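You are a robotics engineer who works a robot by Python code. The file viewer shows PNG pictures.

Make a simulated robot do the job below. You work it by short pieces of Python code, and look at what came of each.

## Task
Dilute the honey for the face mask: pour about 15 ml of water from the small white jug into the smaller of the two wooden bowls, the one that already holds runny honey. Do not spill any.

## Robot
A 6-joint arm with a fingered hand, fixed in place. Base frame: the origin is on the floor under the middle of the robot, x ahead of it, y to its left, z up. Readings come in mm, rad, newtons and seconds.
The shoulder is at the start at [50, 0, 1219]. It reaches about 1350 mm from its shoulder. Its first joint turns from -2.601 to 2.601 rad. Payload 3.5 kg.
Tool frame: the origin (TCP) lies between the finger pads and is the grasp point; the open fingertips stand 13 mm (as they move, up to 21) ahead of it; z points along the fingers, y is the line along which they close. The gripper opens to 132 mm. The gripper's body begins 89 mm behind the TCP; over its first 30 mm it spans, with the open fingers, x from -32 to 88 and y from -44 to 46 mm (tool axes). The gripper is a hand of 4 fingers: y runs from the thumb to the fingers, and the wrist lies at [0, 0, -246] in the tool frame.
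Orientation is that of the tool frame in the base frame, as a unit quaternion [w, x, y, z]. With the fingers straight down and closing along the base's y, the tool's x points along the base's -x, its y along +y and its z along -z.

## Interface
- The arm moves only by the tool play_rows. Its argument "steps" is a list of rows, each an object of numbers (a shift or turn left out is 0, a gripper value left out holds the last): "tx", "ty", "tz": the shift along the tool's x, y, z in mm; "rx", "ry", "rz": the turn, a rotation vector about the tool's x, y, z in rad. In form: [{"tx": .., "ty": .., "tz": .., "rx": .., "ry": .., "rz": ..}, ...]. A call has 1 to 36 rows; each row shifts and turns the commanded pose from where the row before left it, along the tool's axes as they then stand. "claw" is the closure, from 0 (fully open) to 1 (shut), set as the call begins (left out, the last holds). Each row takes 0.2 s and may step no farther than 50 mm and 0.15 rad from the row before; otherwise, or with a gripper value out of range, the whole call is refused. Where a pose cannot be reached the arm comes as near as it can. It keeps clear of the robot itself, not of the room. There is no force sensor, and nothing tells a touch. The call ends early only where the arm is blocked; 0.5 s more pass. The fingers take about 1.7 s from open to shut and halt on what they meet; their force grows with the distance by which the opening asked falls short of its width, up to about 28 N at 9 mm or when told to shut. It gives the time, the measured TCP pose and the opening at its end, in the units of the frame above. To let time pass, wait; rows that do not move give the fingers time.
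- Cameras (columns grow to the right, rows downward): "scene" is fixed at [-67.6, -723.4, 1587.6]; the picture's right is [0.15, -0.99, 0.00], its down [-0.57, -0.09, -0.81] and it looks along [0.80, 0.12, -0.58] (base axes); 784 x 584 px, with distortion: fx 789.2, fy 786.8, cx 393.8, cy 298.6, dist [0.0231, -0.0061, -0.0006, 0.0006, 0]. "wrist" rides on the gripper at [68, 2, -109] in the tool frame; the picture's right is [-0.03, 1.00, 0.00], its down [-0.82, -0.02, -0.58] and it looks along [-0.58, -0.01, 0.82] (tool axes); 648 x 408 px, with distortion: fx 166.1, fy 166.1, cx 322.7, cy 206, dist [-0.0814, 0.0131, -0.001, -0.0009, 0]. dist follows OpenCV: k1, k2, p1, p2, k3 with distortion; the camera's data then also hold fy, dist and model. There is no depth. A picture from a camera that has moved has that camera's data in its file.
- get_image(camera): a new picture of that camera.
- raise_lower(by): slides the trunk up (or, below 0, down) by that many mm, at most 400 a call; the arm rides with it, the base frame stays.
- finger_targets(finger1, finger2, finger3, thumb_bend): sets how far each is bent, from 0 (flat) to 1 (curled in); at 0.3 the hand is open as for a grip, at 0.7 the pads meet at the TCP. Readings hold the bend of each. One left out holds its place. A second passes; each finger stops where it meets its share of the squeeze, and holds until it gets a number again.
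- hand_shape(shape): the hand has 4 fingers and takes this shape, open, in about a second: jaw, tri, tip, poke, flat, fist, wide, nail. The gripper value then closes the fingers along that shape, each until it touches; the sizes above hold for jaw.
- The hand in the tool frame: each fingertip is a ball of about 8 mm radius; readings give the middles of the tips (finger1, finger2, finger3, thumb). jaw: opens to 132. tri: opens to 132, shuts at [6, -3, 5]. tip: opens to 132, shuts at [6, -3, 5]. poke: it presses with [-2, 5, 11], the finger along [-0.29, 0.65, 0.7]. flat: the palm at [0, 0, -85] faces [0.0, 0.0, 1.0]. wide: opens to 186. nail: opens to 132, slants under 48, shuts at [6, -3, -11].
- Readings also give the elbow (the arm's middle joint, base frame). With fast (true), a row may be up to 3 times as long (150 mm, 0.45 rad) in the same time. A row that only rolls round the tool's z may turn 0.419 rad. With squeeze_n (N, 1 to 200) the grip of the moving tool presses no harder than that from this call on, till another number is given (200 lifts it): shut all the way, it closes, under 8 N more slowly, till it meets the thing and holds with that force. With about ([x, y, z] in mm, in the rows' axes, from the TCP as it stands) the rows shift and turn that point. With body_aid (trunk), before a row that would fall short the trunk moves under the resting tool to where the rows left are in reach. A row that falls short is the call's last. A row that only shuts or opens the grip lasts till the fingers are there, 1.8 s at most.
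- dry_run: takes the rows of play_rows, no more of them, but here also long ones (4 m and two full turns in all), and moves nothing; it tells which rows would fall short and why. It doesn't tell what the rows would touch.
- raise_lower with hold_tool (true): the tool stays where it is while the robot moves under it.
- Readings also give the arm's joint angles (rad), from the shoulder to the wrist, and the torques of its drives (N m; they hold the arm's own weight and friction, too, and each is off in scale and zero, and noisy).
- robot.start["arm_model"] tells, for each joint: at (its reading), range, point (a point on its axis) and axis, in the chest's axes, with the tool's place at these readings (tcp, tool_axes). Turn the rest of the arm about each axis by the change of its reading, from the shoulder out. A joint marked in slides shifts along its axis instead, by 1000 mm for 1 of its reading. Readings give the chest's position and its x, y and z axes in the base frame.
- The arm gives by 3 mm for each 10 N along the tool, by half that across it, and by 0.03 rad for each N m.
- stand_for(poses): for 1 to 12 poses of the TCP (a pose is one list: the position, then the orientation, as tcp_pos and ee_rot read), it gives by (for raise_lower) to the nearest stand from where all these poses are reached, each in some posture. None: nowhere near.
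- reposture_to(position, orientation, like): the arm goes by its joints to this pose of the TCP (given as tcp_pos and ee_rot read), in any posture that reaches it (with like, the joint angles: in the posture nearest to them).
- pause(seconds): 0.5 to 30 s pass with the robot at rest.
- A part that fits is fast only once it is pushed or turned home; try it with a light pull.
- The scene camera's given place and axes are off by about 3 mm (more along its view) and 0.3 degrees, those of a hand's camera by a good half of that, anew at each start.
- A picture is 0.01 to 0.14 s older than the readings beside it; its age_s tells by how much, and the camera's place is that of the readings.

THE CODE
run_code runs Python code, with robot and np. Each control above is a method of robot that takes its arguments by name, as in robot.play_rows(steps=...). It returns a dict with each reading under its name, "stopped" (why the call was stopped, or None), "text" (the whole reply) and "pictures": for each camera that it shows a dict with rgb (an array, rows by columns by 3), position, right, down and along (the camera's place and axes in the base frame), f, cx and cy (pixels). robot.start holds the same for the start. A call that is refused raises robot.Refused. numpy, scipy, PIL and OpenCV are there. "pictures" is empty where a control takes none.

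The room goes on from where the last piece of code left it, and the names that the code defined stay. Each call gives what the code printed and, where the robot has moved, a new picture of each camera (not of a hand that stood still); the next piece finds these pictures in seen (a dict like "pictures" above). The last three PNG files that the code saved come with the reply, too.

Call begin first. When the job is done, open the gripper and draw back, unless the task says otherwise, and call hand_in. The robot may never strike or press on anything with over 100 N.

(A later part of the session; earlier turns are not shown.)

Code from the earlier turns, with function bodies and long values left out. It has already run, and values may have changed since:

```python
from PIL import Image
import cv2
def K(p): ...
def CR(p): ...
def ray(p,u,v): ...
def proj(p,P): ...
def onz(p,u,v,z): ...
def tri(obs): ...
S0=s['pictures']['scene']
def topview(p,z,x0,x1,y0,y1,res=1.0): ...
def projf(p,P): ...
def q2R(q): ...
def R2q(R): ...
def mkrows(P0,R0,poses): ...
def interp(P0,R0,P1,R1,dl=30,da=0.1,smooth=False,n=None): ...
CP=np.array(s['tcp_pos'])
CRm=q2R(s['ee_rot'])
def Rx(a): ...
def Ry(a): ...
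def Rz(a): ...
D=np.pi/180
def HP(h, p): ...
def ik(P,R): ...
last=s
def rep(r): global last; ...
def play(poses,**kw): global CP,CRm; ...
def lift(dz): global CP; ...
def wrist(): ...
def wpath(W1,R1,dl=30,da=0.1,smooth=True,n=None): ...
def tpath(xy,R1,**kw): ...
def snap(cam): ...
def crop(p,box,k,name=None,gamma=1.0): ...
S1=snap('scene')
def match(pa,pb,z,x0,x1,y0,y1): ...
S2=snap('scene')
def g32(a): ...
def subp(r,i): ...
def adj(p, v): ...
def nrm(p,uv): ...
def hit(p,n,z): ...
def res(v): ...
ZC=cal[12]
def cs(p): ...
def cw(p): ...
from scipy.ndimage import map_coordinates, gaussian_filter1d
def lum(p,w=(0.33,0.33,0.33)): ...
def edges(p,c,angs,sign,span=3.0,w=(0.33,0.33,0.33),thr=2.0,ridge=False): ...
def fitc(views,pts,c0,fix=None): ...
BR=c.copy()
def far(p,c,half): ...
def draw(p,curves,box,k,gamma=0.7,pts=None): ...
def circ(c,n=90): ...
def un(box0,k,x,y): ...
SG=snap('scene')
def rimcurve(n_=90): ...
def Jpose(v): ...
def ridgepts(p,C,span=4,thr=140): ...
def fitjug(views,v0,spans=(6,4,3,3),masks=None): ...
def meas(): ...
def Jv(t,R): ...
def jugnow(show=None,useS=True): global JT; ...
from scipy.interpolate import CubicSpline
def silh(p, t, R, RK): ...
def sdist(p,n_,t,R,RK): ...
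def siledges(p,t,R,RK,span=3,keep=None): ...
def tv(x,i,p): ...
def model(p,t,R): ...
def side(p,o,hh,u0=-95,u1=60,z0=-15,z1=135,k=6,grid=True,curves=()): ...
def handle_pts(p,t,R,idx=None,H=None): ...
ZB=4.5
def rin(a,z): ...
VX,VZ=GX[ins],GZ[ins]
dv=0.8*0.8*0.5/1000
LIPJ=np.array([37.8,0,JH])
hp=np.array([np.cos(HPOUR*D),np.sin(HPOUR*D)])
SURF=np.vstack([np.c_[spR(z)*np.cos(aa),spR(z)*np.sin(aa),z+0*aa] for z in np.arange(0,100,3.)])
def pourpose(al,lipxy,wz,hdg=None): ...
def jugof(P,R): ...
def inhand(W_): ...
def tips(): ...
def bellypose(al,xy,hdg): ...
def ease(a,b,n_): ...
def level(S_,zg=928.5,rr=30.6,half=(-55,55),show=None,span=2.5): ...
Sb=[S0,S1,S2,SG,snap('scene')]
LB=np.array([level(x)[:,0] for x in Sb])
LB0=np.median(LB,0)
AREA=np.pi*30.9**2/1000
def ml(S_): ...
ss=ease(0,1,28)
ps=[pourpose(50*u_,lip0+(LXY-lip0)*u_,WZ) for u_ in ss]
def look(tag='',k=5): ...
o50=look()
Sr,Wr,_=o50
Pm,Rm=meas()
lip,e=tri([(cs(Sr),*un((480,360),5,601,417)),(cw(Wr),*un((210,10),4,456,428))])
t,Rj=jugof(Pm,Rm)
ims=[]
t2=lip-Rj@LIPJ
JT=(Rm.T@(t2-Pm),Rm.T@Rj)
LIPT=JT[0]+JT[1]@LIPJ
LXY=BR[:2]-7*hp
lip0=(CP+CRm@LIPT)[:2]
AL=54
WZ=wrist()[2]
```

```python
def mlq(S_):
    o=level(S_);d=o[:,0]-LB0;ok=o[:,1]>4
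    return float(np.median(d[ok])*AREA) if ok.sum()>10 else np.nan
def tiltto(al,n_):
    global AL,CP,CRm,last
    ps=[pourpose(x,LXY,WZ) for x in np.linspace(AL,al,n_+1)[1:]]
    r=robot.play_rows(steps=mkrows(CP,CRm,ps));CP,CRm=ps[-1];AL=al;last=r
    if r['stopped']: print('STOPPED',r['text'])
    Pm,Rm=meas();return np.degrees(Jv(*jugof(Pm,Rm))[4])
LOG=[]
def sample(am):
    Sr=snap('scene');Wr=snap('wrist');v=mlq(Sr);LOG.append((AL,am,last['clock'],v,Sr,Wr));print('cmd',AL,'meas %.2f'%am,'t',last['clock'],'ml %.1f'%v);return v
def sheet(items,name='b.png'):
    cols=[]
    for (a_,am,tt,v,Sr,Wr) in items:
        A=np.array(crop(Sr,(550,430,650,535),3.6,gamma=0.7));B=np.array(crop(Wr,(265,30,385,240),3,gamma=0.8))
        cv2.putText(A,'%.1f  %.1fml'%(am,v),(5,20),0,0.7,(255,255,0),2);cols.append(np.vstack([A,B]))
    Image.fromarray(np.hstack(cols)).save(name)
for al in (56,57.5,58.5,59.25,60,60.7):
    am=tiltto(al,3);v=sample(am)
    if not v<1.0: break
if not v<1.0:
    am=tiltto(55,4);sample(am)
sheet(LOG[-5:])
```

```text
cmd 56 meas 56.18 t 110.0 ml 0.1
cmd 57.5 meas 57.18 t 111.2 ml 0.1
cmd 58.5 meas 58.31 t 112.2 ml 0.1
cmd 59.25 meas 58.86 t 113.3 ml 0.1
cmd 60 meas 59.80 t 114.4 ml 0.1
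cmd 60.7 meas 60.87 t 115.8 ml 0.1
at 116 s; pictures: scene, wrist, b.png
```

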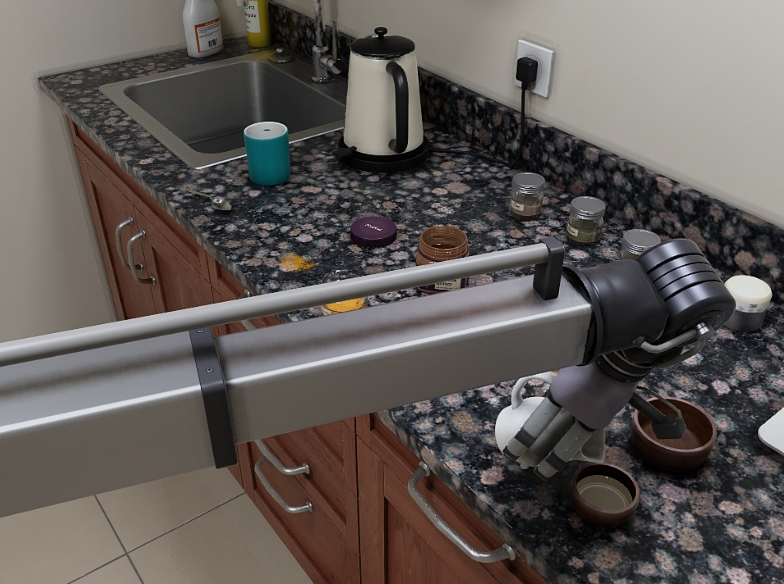

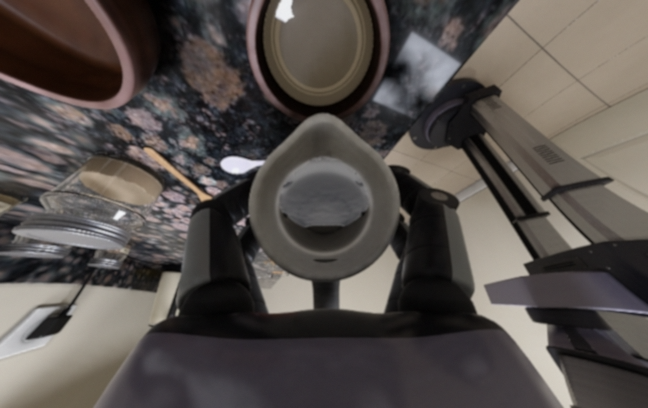

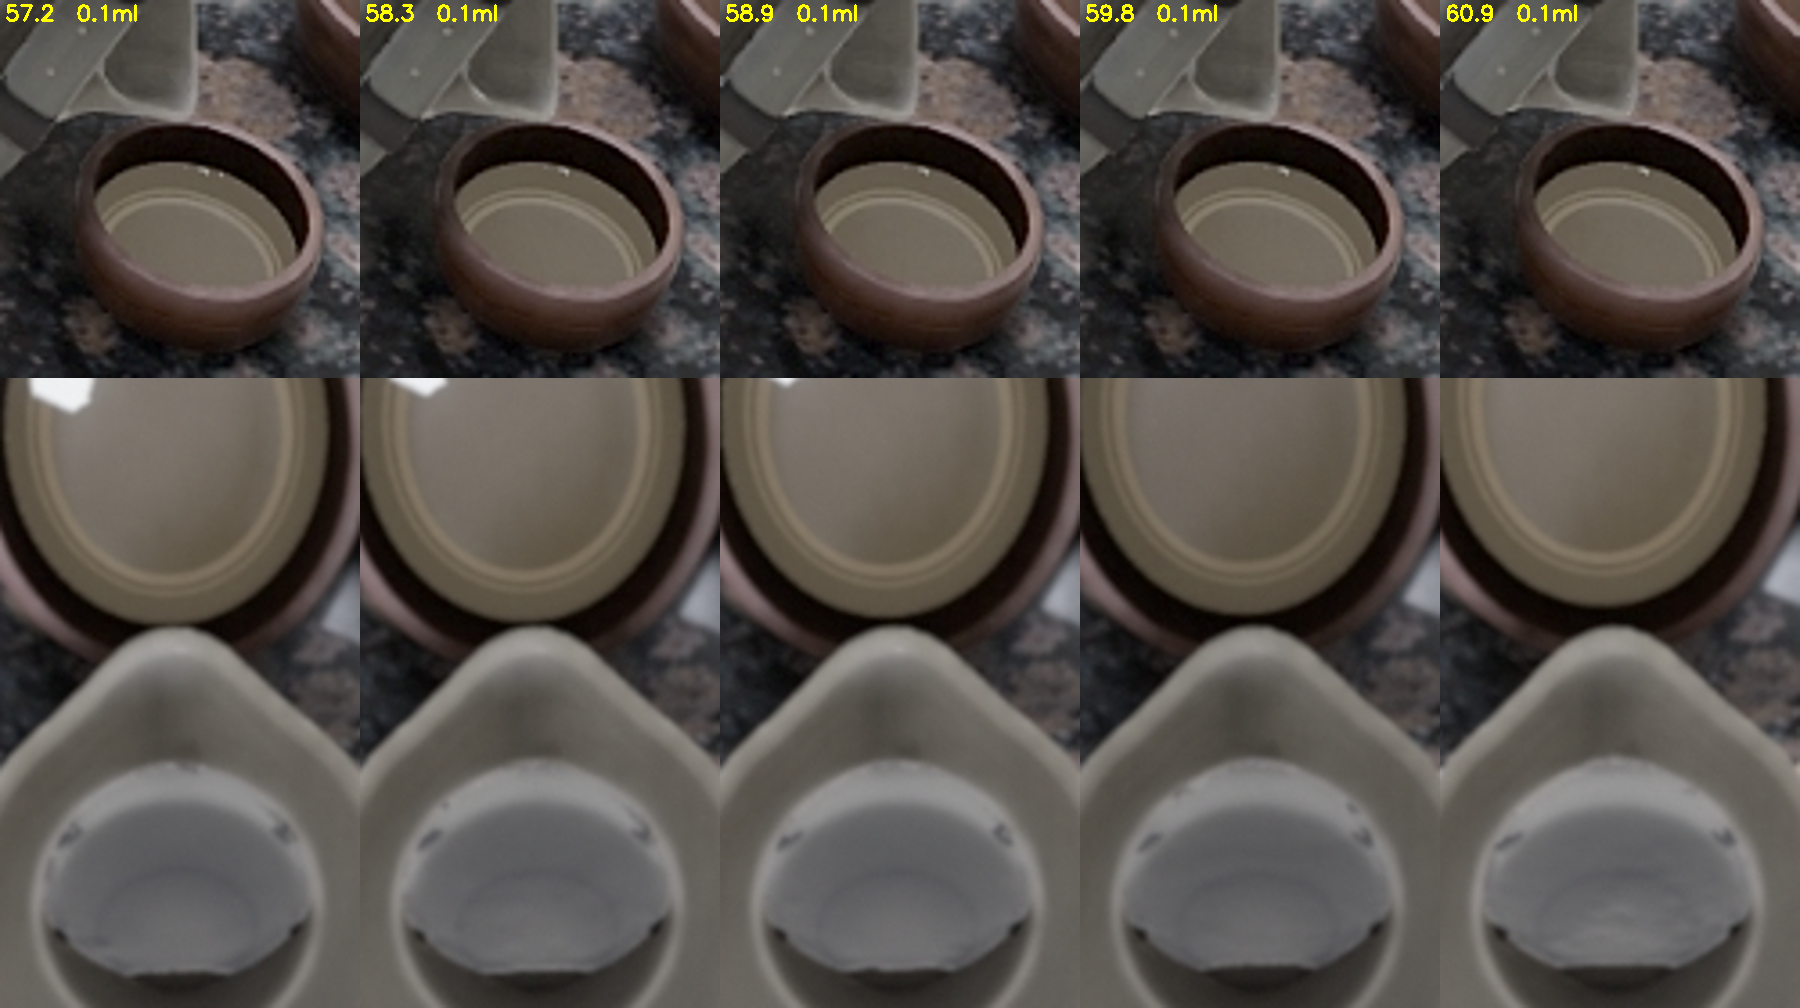

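```python
lift(-7);WZ=wrist()[2]
v=sample(60.9)
if v<1:
    for al in (61.4,62.1,62.8,63.5,64.2):
        am=tiltto(al,3);v=sample(am)
        if not v<1.0: break
if not v<1.0:
    am=tiltto(AL-4.5,4);sample(am)
sheet(LOG[-5:])
Pm,Rm=meas();t,Rj=jugof(Pm,Rm);print('low',(SURF@Rj.T+t)[:,2].min()-ZC,'lip',Pm+Rm@LIPT-BR[:3],tips())
```

```text
t 117.1 stop None tcp [ 548.8 -793.8  967.5] err [1.512 2.013 0.825] rot err [ 0.002 -0.003  0.001] w 51.8 q [1.091, 0.0, 0.248, 0.267, 0.323, -1.82, 2.513] chest 1192.9
cmd 60.7 meas 60.90 t 117.1 ml 0.1
cmd 61.4 meas 61.48 t 118.4 ml 0.1
cmd 62.1 meas 61.99 t 119.4 ml 0.1
cmd 62.8 meas 62.55 t 120.6 ml 0.1
cmd 63.5 meas 63.32 t 121.8 ml 0.1
cmd 64.2 meas 64.04 t 122.9 ml 0.1
low 30.521637681630978 lip [ 3.878  7.468 31.949] [29.7, 38.5, -39.0, -29.7]
at 123 s; pictures: scene, wrist, b.png
```

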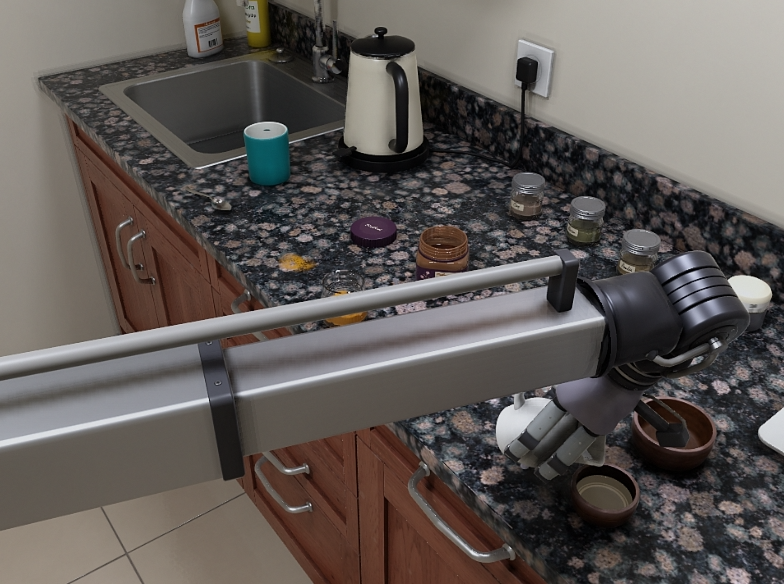

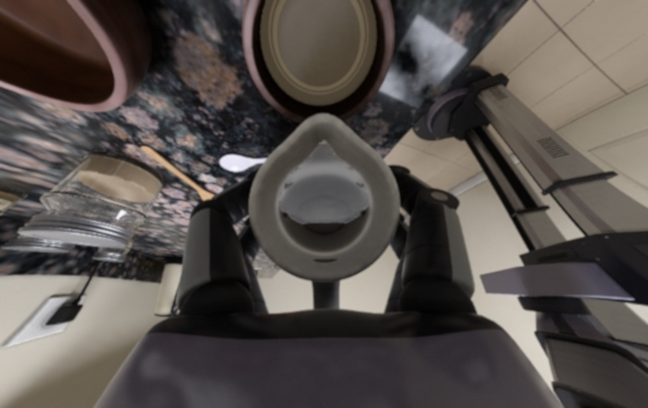

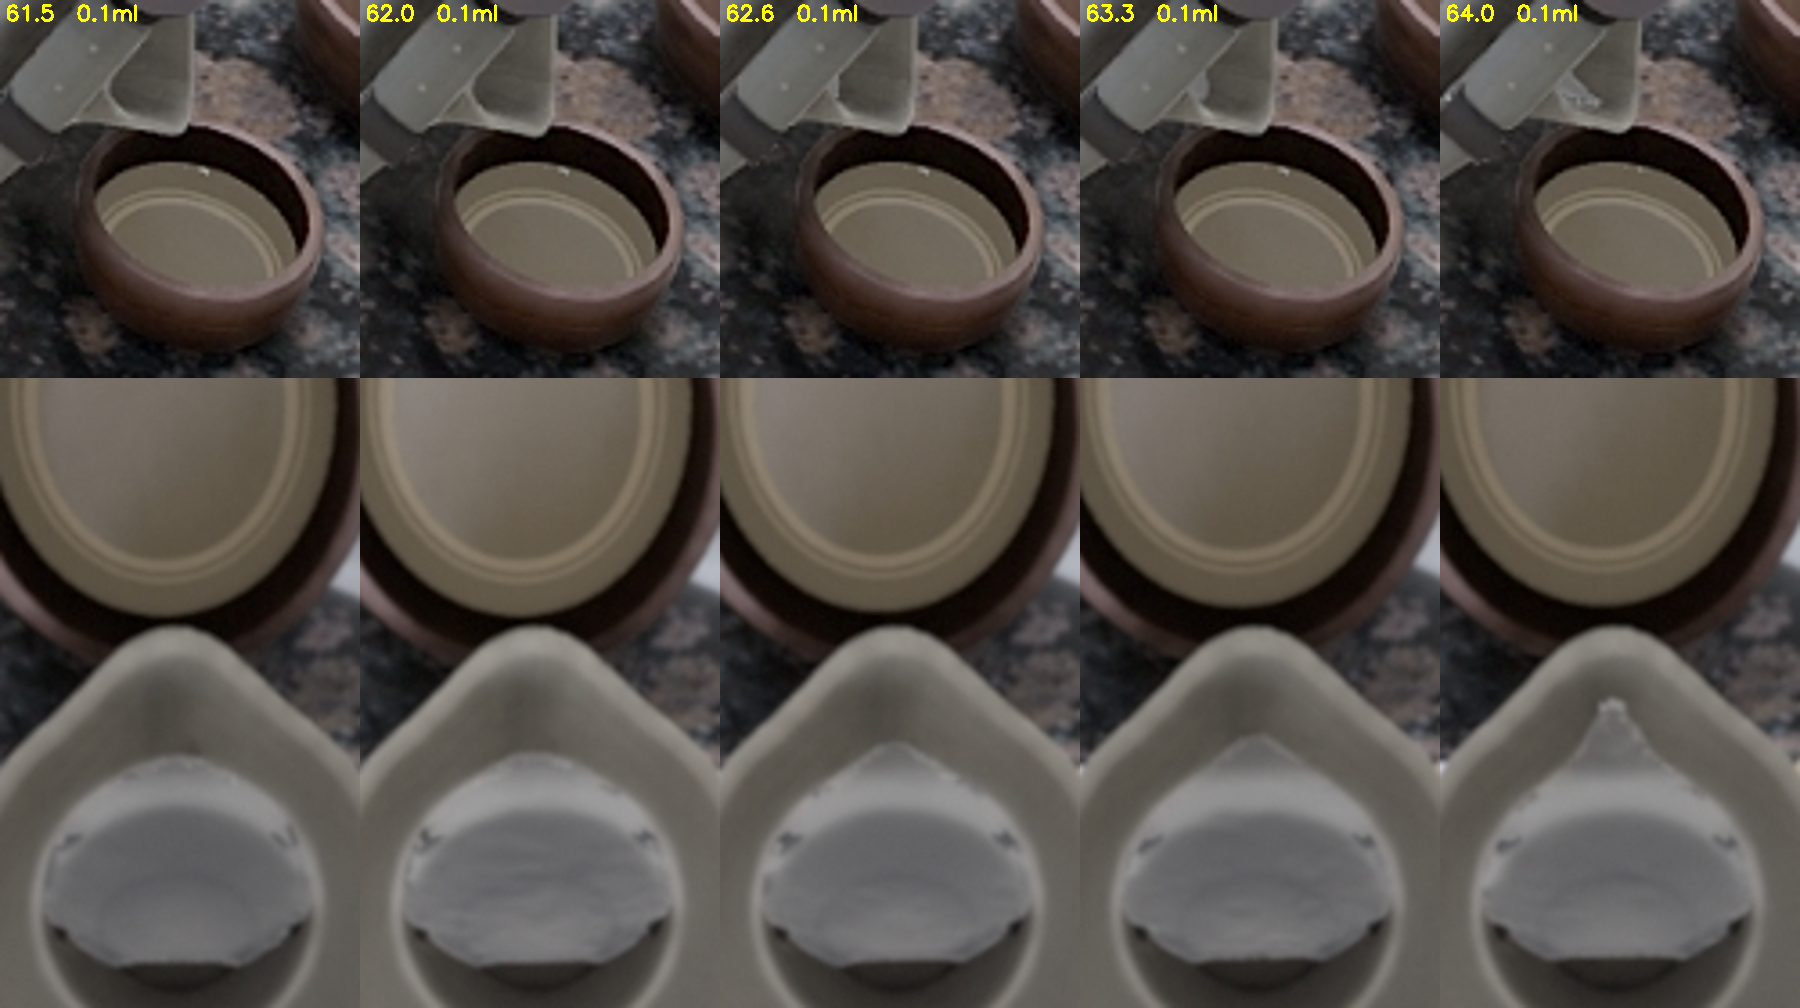

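```python
am=tiltto(66,3)
for i in range(4):
    v=sample(am)
    if not v<6: break
    last=robot.pause(seconds=0.5)
am=tiltto(61.5,4);sample(am)
last=robot.pause(seconds=1.5);sample(am)
it=LOG[-6:];sheet(it[:4]+it[-1:])
ml(LOG[-1][4])
Image.fromarray(np.hstack([crop(it[2][4],(490,400,660,550),5,gamma=0.6),crop(LOG[-1][4],(490,400,660,550),5,gamma=0.6)])).save('w.png')
```

```text
cmd 66 meas 65.78 t 124.2 ml 0.1
cmd 66 meas 65.78 t 125.0 ml -3.0
cmd 66 meas 65.78 t 125.8 ml -1.9
cmd 66 meas 65.78 t 126.6 ml -2.1
cmd 61.5 meas 61.51 t 128.5 ml 0.7
cmd 61.5 meas 61.51 t 130.3 ml 0.4
  rise by sector [0.42, 0.42, -0.05, 0.05, 0.0, 0.4, 2.82] -> 0.4 ml
at 130 s; pictures: scene, wrist, b.png, w.png
```

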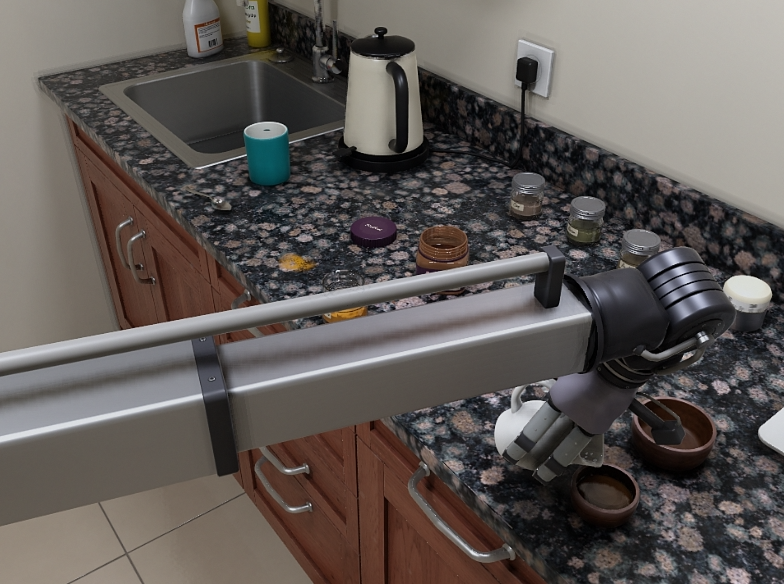

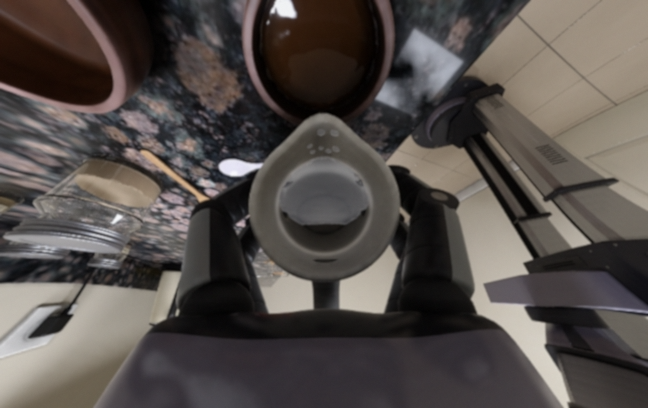

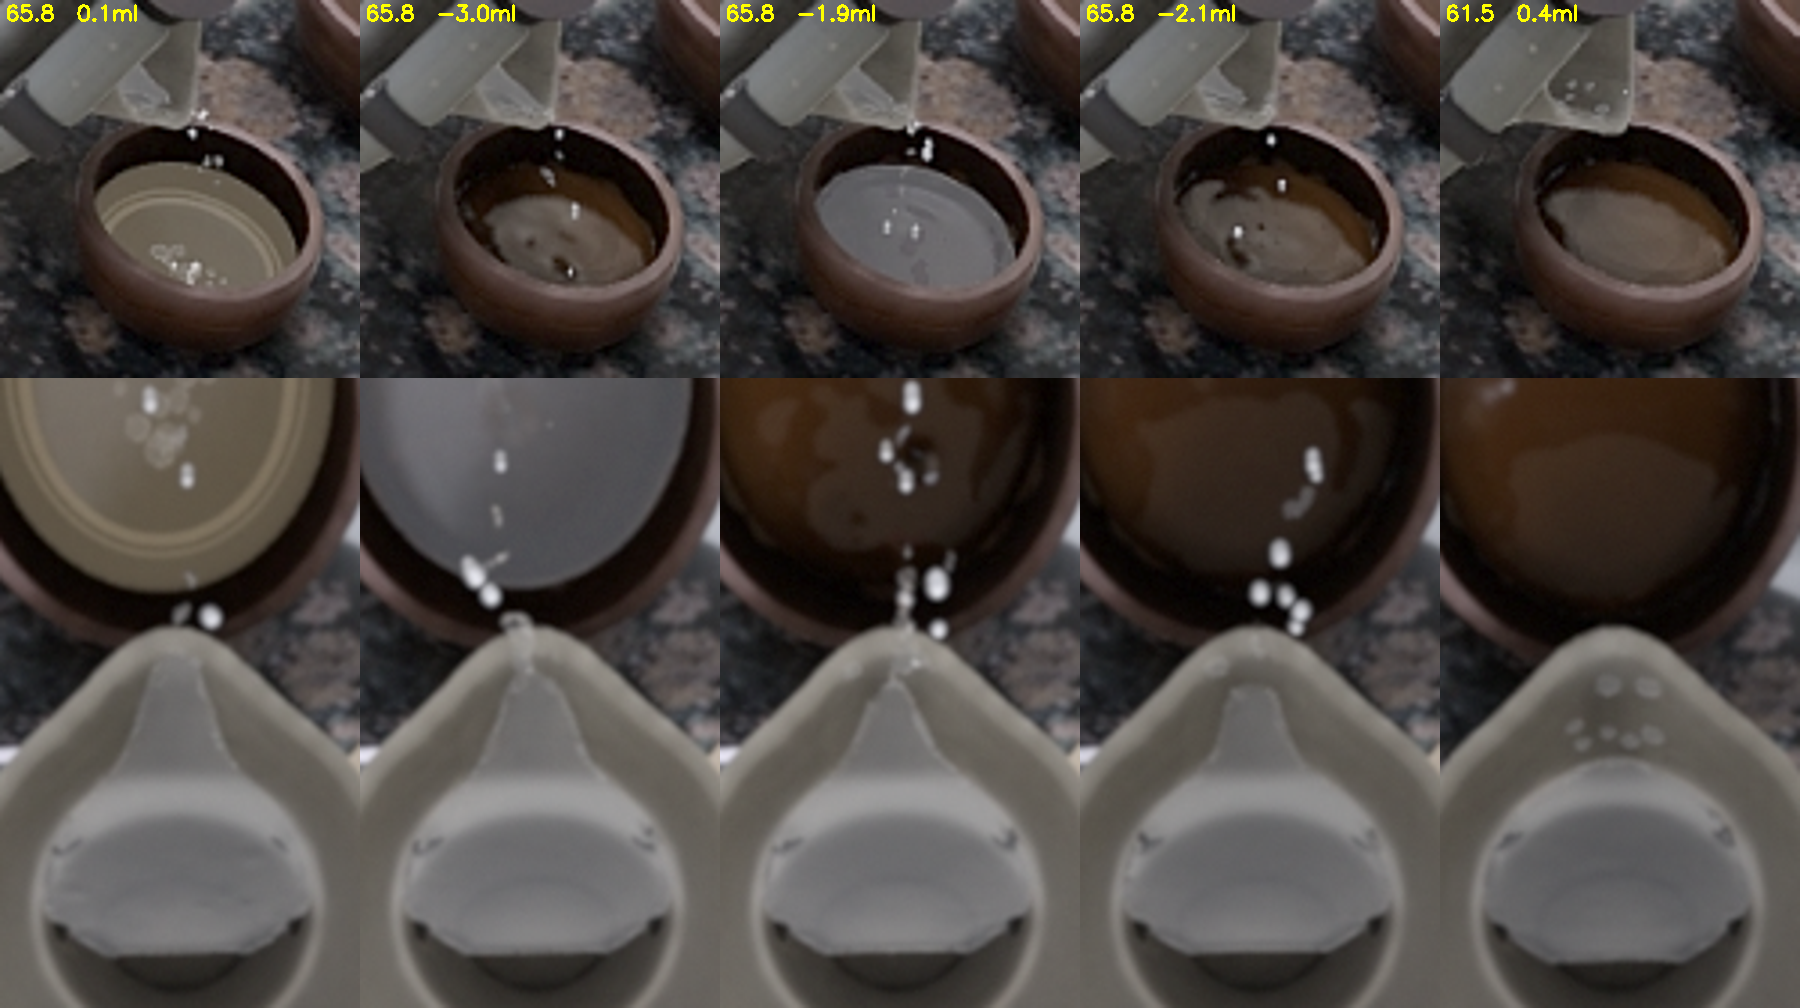

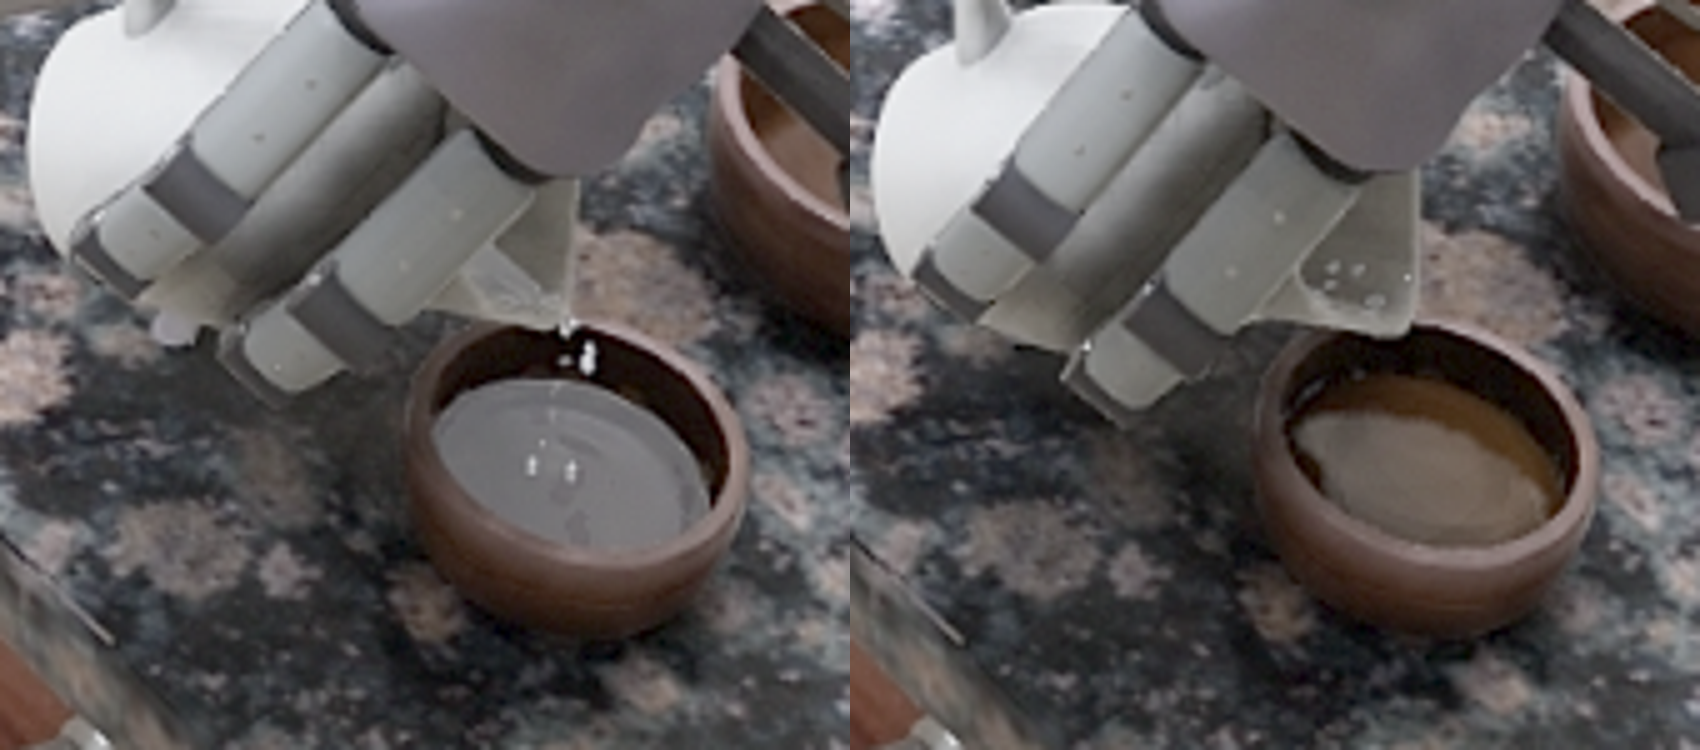

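```python
last=robot.pause(seconds=6);Pm,Rm=meas();am=np.degrees(Jv(*jugof(Pm,Rm))[4]);sample(am)
def bline(Wr,v0=205,v1=240):
    g=lum(Wr)[:,316:333].mean(1);vs=np.arange(v0,v1,0.05);pr=CubicSpline(np.arange(len(g)),g)(vs)
    d=-gaussian_filter1d(pr,14,order=1);return vs[d.argmax()],d.max()*20
def tongue(Wr):
    g=lum(Wr)[:,321:326].mean(1);vs=np.arange(125,170,0.05);pr=CubicSpline(np.arange(len(g)),g)(vs)
    d=gaussian_filter1d(pr,14,order=1);return vs[d.argmax()]
def spout(Wr):
    g=lum(Wr)[:,321:326].mean(1);vs=np.arange(108,120,0.05);pr=CubicSpline(np.arange(len(g)),g)(vs)
    d=gaussian_filter1d(pr,14,order=1);return vs[d.argmax()]
def mark(Wr):
    g=lum(Wr)[:,319:330].mean(1);vs=np.arange(255,266,0.05);pr=CubicSpline(np.arange(len(g)),g)(vs);return vs[pr.argmin()]
for x in LOG: print(x[0],round(x[1],2),x[2],'line %.2f (%.0f)'%bline(x[5]),'tongue %.1f'%tongue(x[5]),'spout %.2f mark %.2f'%(spout(x[5]),mark(x[5])))
Image.fromarray(np.hstack([crop(LOG[5][4],(560,450,650,540),9,gamma=0.5),crop(LOG[-1][4],(560,450,650,540),9,gamma=0.5)])).save('b.png')
Image.fromarray(np.hstack([crop(LOG[7][5],(235,0,410,250),4.5,gamma=0.55),crop(LOG[-1][5],(235,0,410,250),4.5,gamma=0.55)])).save('w.png')
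```

```text
cmd 61.5 meas 61.51 t 136.3 ml 0.1
56 56.18 110.0 line 228.95 (24) tongue 159.4 spout 113.40 mark 260.40
57.5 57.18 111.2 line 227.70 (23) tongue 157.5 spout 113.10 mark 260.35
58.5 58.31 112.2 line 227.25 (25) tongue 156.4 spout 112.85 mark 260.40
59.25 58.86 113.3 line 226.90 (23) tongue 156.6 spout 112.60 mark 260.40
60 59.8 114.4 line 225.35 (22) tongue 156.1 spout 112.65 mark 260.35
60.7 60.87 115.8 line 225.35 (23) tongue 155.6 spout 112.60 mark 260.35
60.7 60.9 117.1 line 224.65 (21) tongue 155.4 spout 112.80 mark 260.40
61.4 61.48 118.4 line 224.35 (22) tongue 155.2 spout 112.60 mark 260.40
62.1 61.99 119.4 line 224.35 (24) tongue 154.3 spout 112.60 mark 260.40
62.8 62.55 120.6 line 223.70 (23) tongue 150.7 spout 112.60 mark 260.40
63.5 63.32 121.8 line 223.10 (21) tongue 148.4 spout 112.60 mark 260.35
64.2 64.04 122.9 line 222.65 (23) tongue 136.6 spout 112.60 mark 260.35
66 65.78 124.2 line 221.55 (21) tongue 162.6 spout 112.95 mark 260.35
66 65.78 125.0 line 221.40 (20) tongue 162.9 spout 112.50 mark 260.35
66 65.78 125.8 line 221.05 (27) tongue 162.4 spout 112.85 mark 260.35
66 65.78 126.6 line 220.90 (25) tongue 163.0 spout 112.75 mark 260.35
61.5 61.51 128.5 line 223.95 (22) tongue 156.5 spout 112.75 mark 260.45
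61.5 61.51 130.3 line 223.80 (20) tongue 155.9 spout 112.75 mark 260.45
61.5 61.51 136.3 line 223.75 (21) tongue 155.9 spout 112.70 mark 260.45
at 136 s; pictures: scene, wrist, b.png, w.png
```

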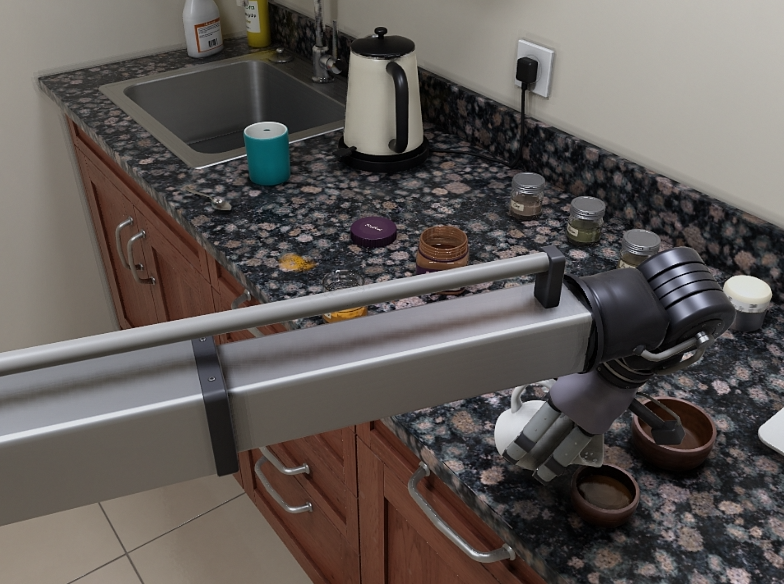

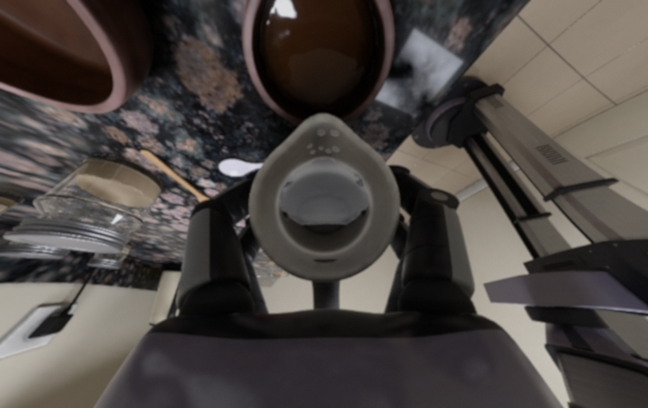

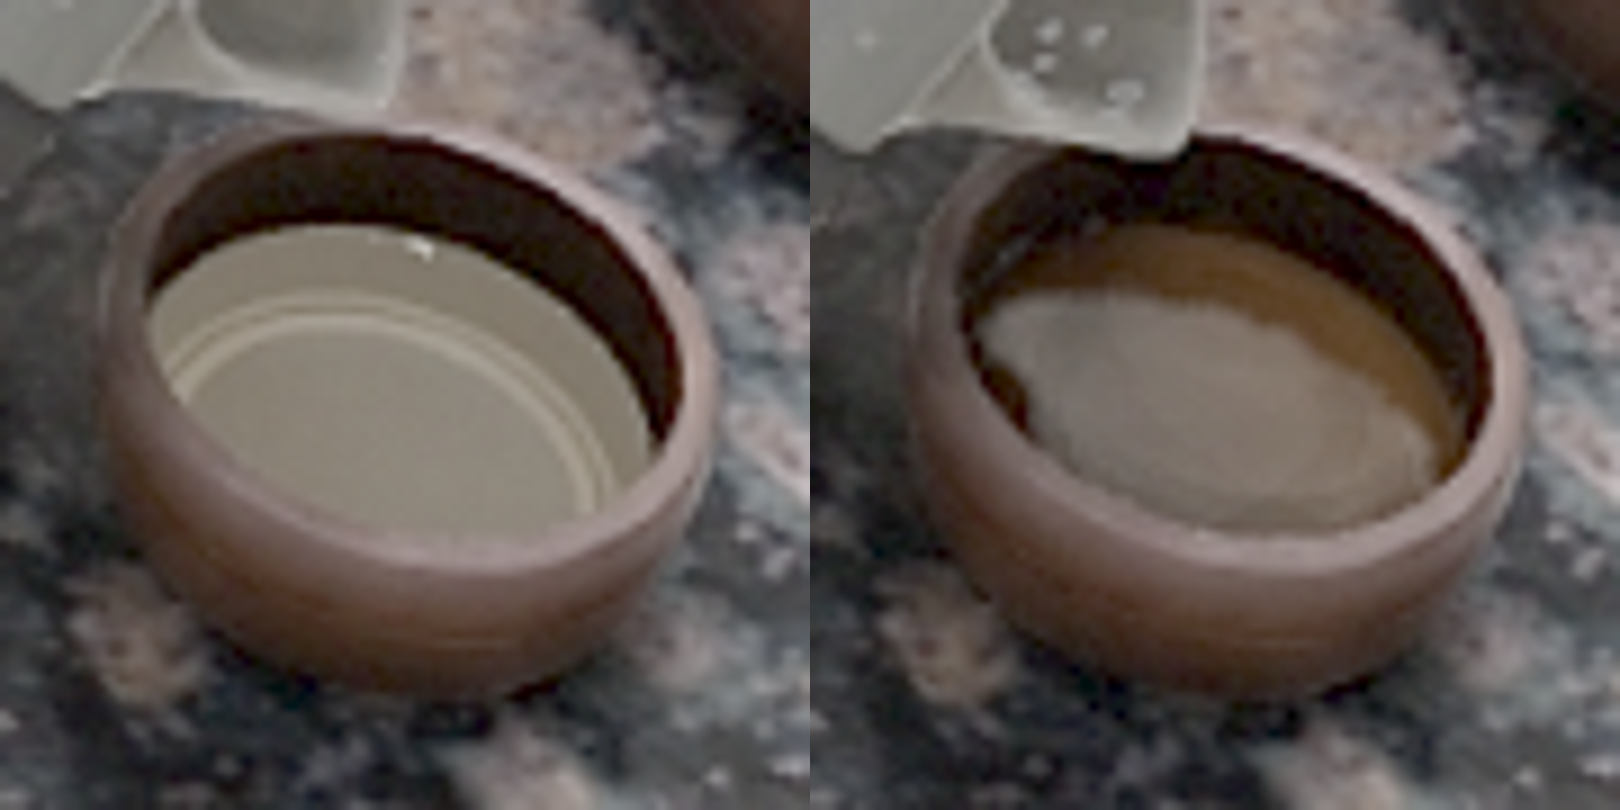

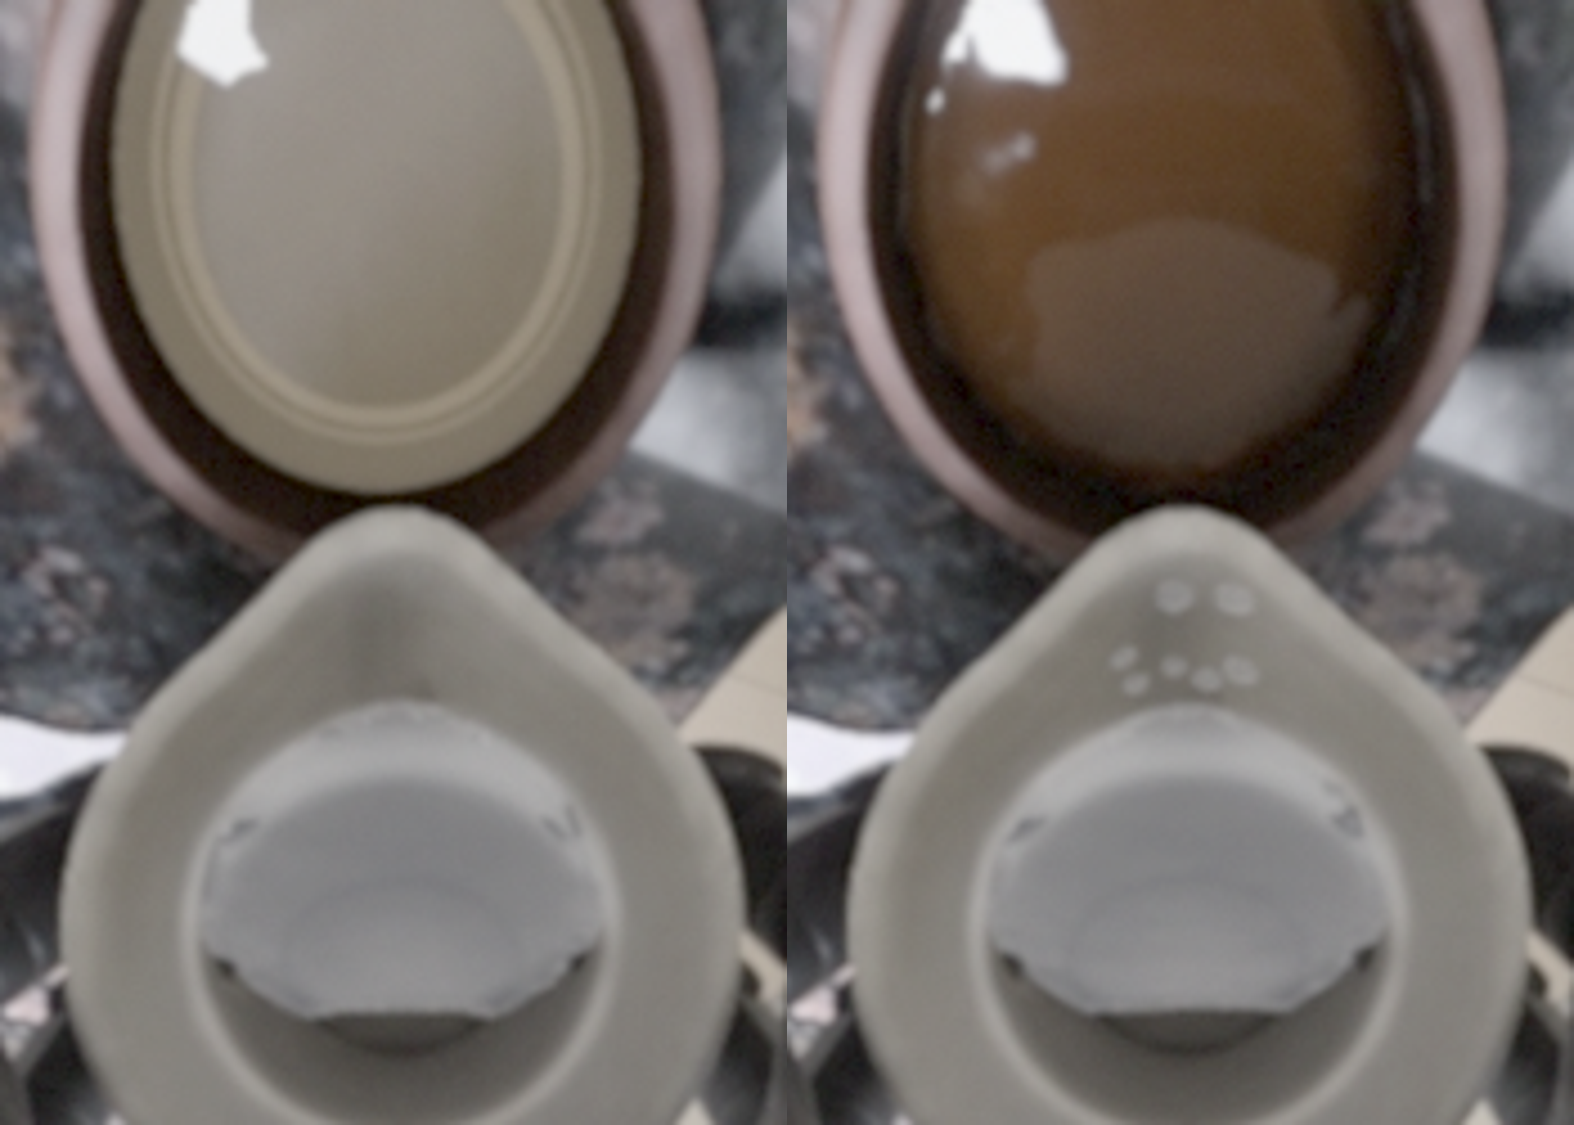

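```python
pre=[(x[1],bline(x[5])[0]) for x in LOG[:12]];pre=np.array(pre)
cf=np.polyfit(pre[:,0]-62,pre[:,1],2);print(cf,np.std(np.polyval(cf,pre[:,0]-62)-pre[:,1]))
Pm,Rm=meas();t,Rj=jugof(Pm,Rm);Wc=cw(LOG[-1][5]);print('camera in jug frame',Rj.T@(Wc['position']-t))
# place the jug by the wrist picture alone (rim and bottom circle)
def linev(V,al):
    sa,ca=np.sin(al*D),np.cos(al*D);H=-VX*sa+VZ*ca;k=int(V/dv);Hs=np.partition(H,k)[k]
    ub=(ZB*ca-Hs)/sa;return projf(Wc,Rj@np.array([ub,0,ZB])+t)[0,1],ub,Hs
for V in (102,95,88,80):
    print(V,[np.round(linev(V,al)[:2],2) for al in (56,59,61.5,64,66,69)])
print('bottom rear edge v',projf(Wc,Rj@np.array([-24.5,0,ZB])+t),'observed',1053/4.5)
for V in (102,95,88,80):
    als=np.arange(55,72,0.25);zc=np.arange(60,99.1,1)
    on=[al for al in als if linev(V,al)[2]>(-rin(0,zc)*np.sin(al*D)+zc*np.cos(al*D)).max()][0];print(V,'onset',on)
def prof(S_,half=(-35,10),w=(1,0,0)):
    p=cs(S_);d=BR[:2]-p['position'][:2];a0=np.arctan2(d[1],d[0]);an=a0+np.arange(half[0],half[1]+1,1)*D
    g=lum(p,w).astype(np.float32);zs=np.arange(920,942,0.1);out=[]
    for a in an:
        q=projf(p,np.c_[np.full(len(zs),BR[0]+30.6*np.cos(a)),np.full(len(zs),BR[1]+30.6*np.sin(a)),zs]).astype(np.float32)
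        out.append(cv2.remap(g,q[:,:1],q[:,1:],cv2.INTER_CUBIC)[:,0])
    return zs,np.mean(out,0)
for i in (5,13,14,15,16,17,18):
    zs,pr=prof(LOG[i][4]);d=-gaussian_filter1d(pr,5,order=1);m=(zs>925)&(zs<939);print(i,round(zs[m][d[m].argmax()],2),pr[40:150:10].round(0))
```

```text
[  0.013  -0.743 224.111] 0.2533898022828216
camera in jug frame [ -3.939  -1.749 168.441]
102 [array([231.08, -21.82]), array([228.4 , -19.18]), array([226.18, -17.  ]), array([223.93, -14.78]), array([222.15, -13.04]), array([219.53, -10.46])]
95 [array([229.25, -20.02]), array([226.68, -17.49]), array([224.58, -15.43]), array([222.42, -13.3 ]), array([220.69, -11.6 ]), array([218.11,  -9.06])]
88 [array([227.38, -18.18]), array([224.93, -15.77]), array([222.91, -13.78]), array([220.87, -11.77]), array([219.19, -10.12]), array([216.68,  -7.65])]
80 [array([225.19, -16.02]), array([222.81, -13.68]), array([220.9, -11.8]), array([218.99,  -9.92]), array([217.42,  -8.38]), array([214.99,  -5.98])]
bottom rear edge v [[323.819 233.811]] observed 234.0
102 onset 60.25
95 onset 61.5
88 onset 63.0
80 onset 64.75
5 928.5 [66. 68. 75. 79. 58. 21.  1.  1.  4.  4.  4.]
13 925.8 [32. 28. 23. 17. 12.  9.  6.  5.  8.  9.  6.]
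14 927.8 [61. 64. 75. 70. 36.  8.  5.  9. 16. 26. 28.]
15 927.5 [28. 27. 24. 19. 13.  9.  6.  4.  3.  3.  3.]
16 928.5 [34. 33. 31. 27. 21. 13.  8.  5.  4.  3.  3.]
17 928.4 [34. 33. 31. 27. 20. 12.  6.  4.  4.  3.  3.]
18 928.4 [34. 33. 30. 27. 20. 10.  5.  3.  3.  3.  3.]
at 136 s; pictures: none, as the robot has not moved
```

```python
def jml(Wr,am): return (np.polyval(cf,am-62)-bline(Wr,205,235)[0])*(4.25+0.06*(am-61.5))
def blev(Sr):
    zs,pr=prof(Sr);d=-gaussian_filter1d(pr,6,order=1);m=(zs>925)&(zs<939);return zs[m][d[m].argmax()]
def sample(am):
    Wr=snap('wrist');Sr=snap('scene');v=jml(Wr,am);LOG.append((AL,am,last['clock'],v,Sr,Wr));print('cmd',AL,'meas %.2f'%am,'t',last['clock'],'jug gauge %.1f ml'%v,'line %.2f'%bline(Wr,205,235)[0],'bowl z %.1f'%blev(Sr));return v
i0=len(LOG)
tiltto(64.5,5);am=tiltto(67.4,4)
for i in range(7):
    v=sample(am)
    if not v<9.5: break
    last=robot.pause(seconds=0.5)
i1=len(LOG)
am=tiltto(61.5,5)
last=robot.pause(seconds=3);sample(am)
it=LOG[i0:i1];sheet([it[j] for j in np.linspace(0,len(it)-1,4).round().astype(int)]+LOG[-1:])
Image.fromarray(np.hstack([crop(LOG[18][4],(560,450,650,540),9,gamma=0.5),crop(LOG[-1][4],(560,450,650,540),9,gamma=0.5)])).save('w.png');print(tips())
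```

```text
cmd 67.4 meas 67.15 t 139.0 jug gauge 7.7 ml line 218.95 bowl z 931.6
cmd 67.4 meas 67.15 t 139.8 jug gauge 8.6 ml line 218.75 bowl z 932.0
cmd 67.4 meas 67.15 t 140.6 jug gauge 9.7 ml line 218.50 bowl z 932.5
cmd 61.5 meas 61.54 t 145.2 jug gauge 7.7 ml line 222.65 bowl z 931.8
[29.7, 38.5, -39.0, -29.7]
at 145 s; pictures: scene, wrist, b.png, w.png
```

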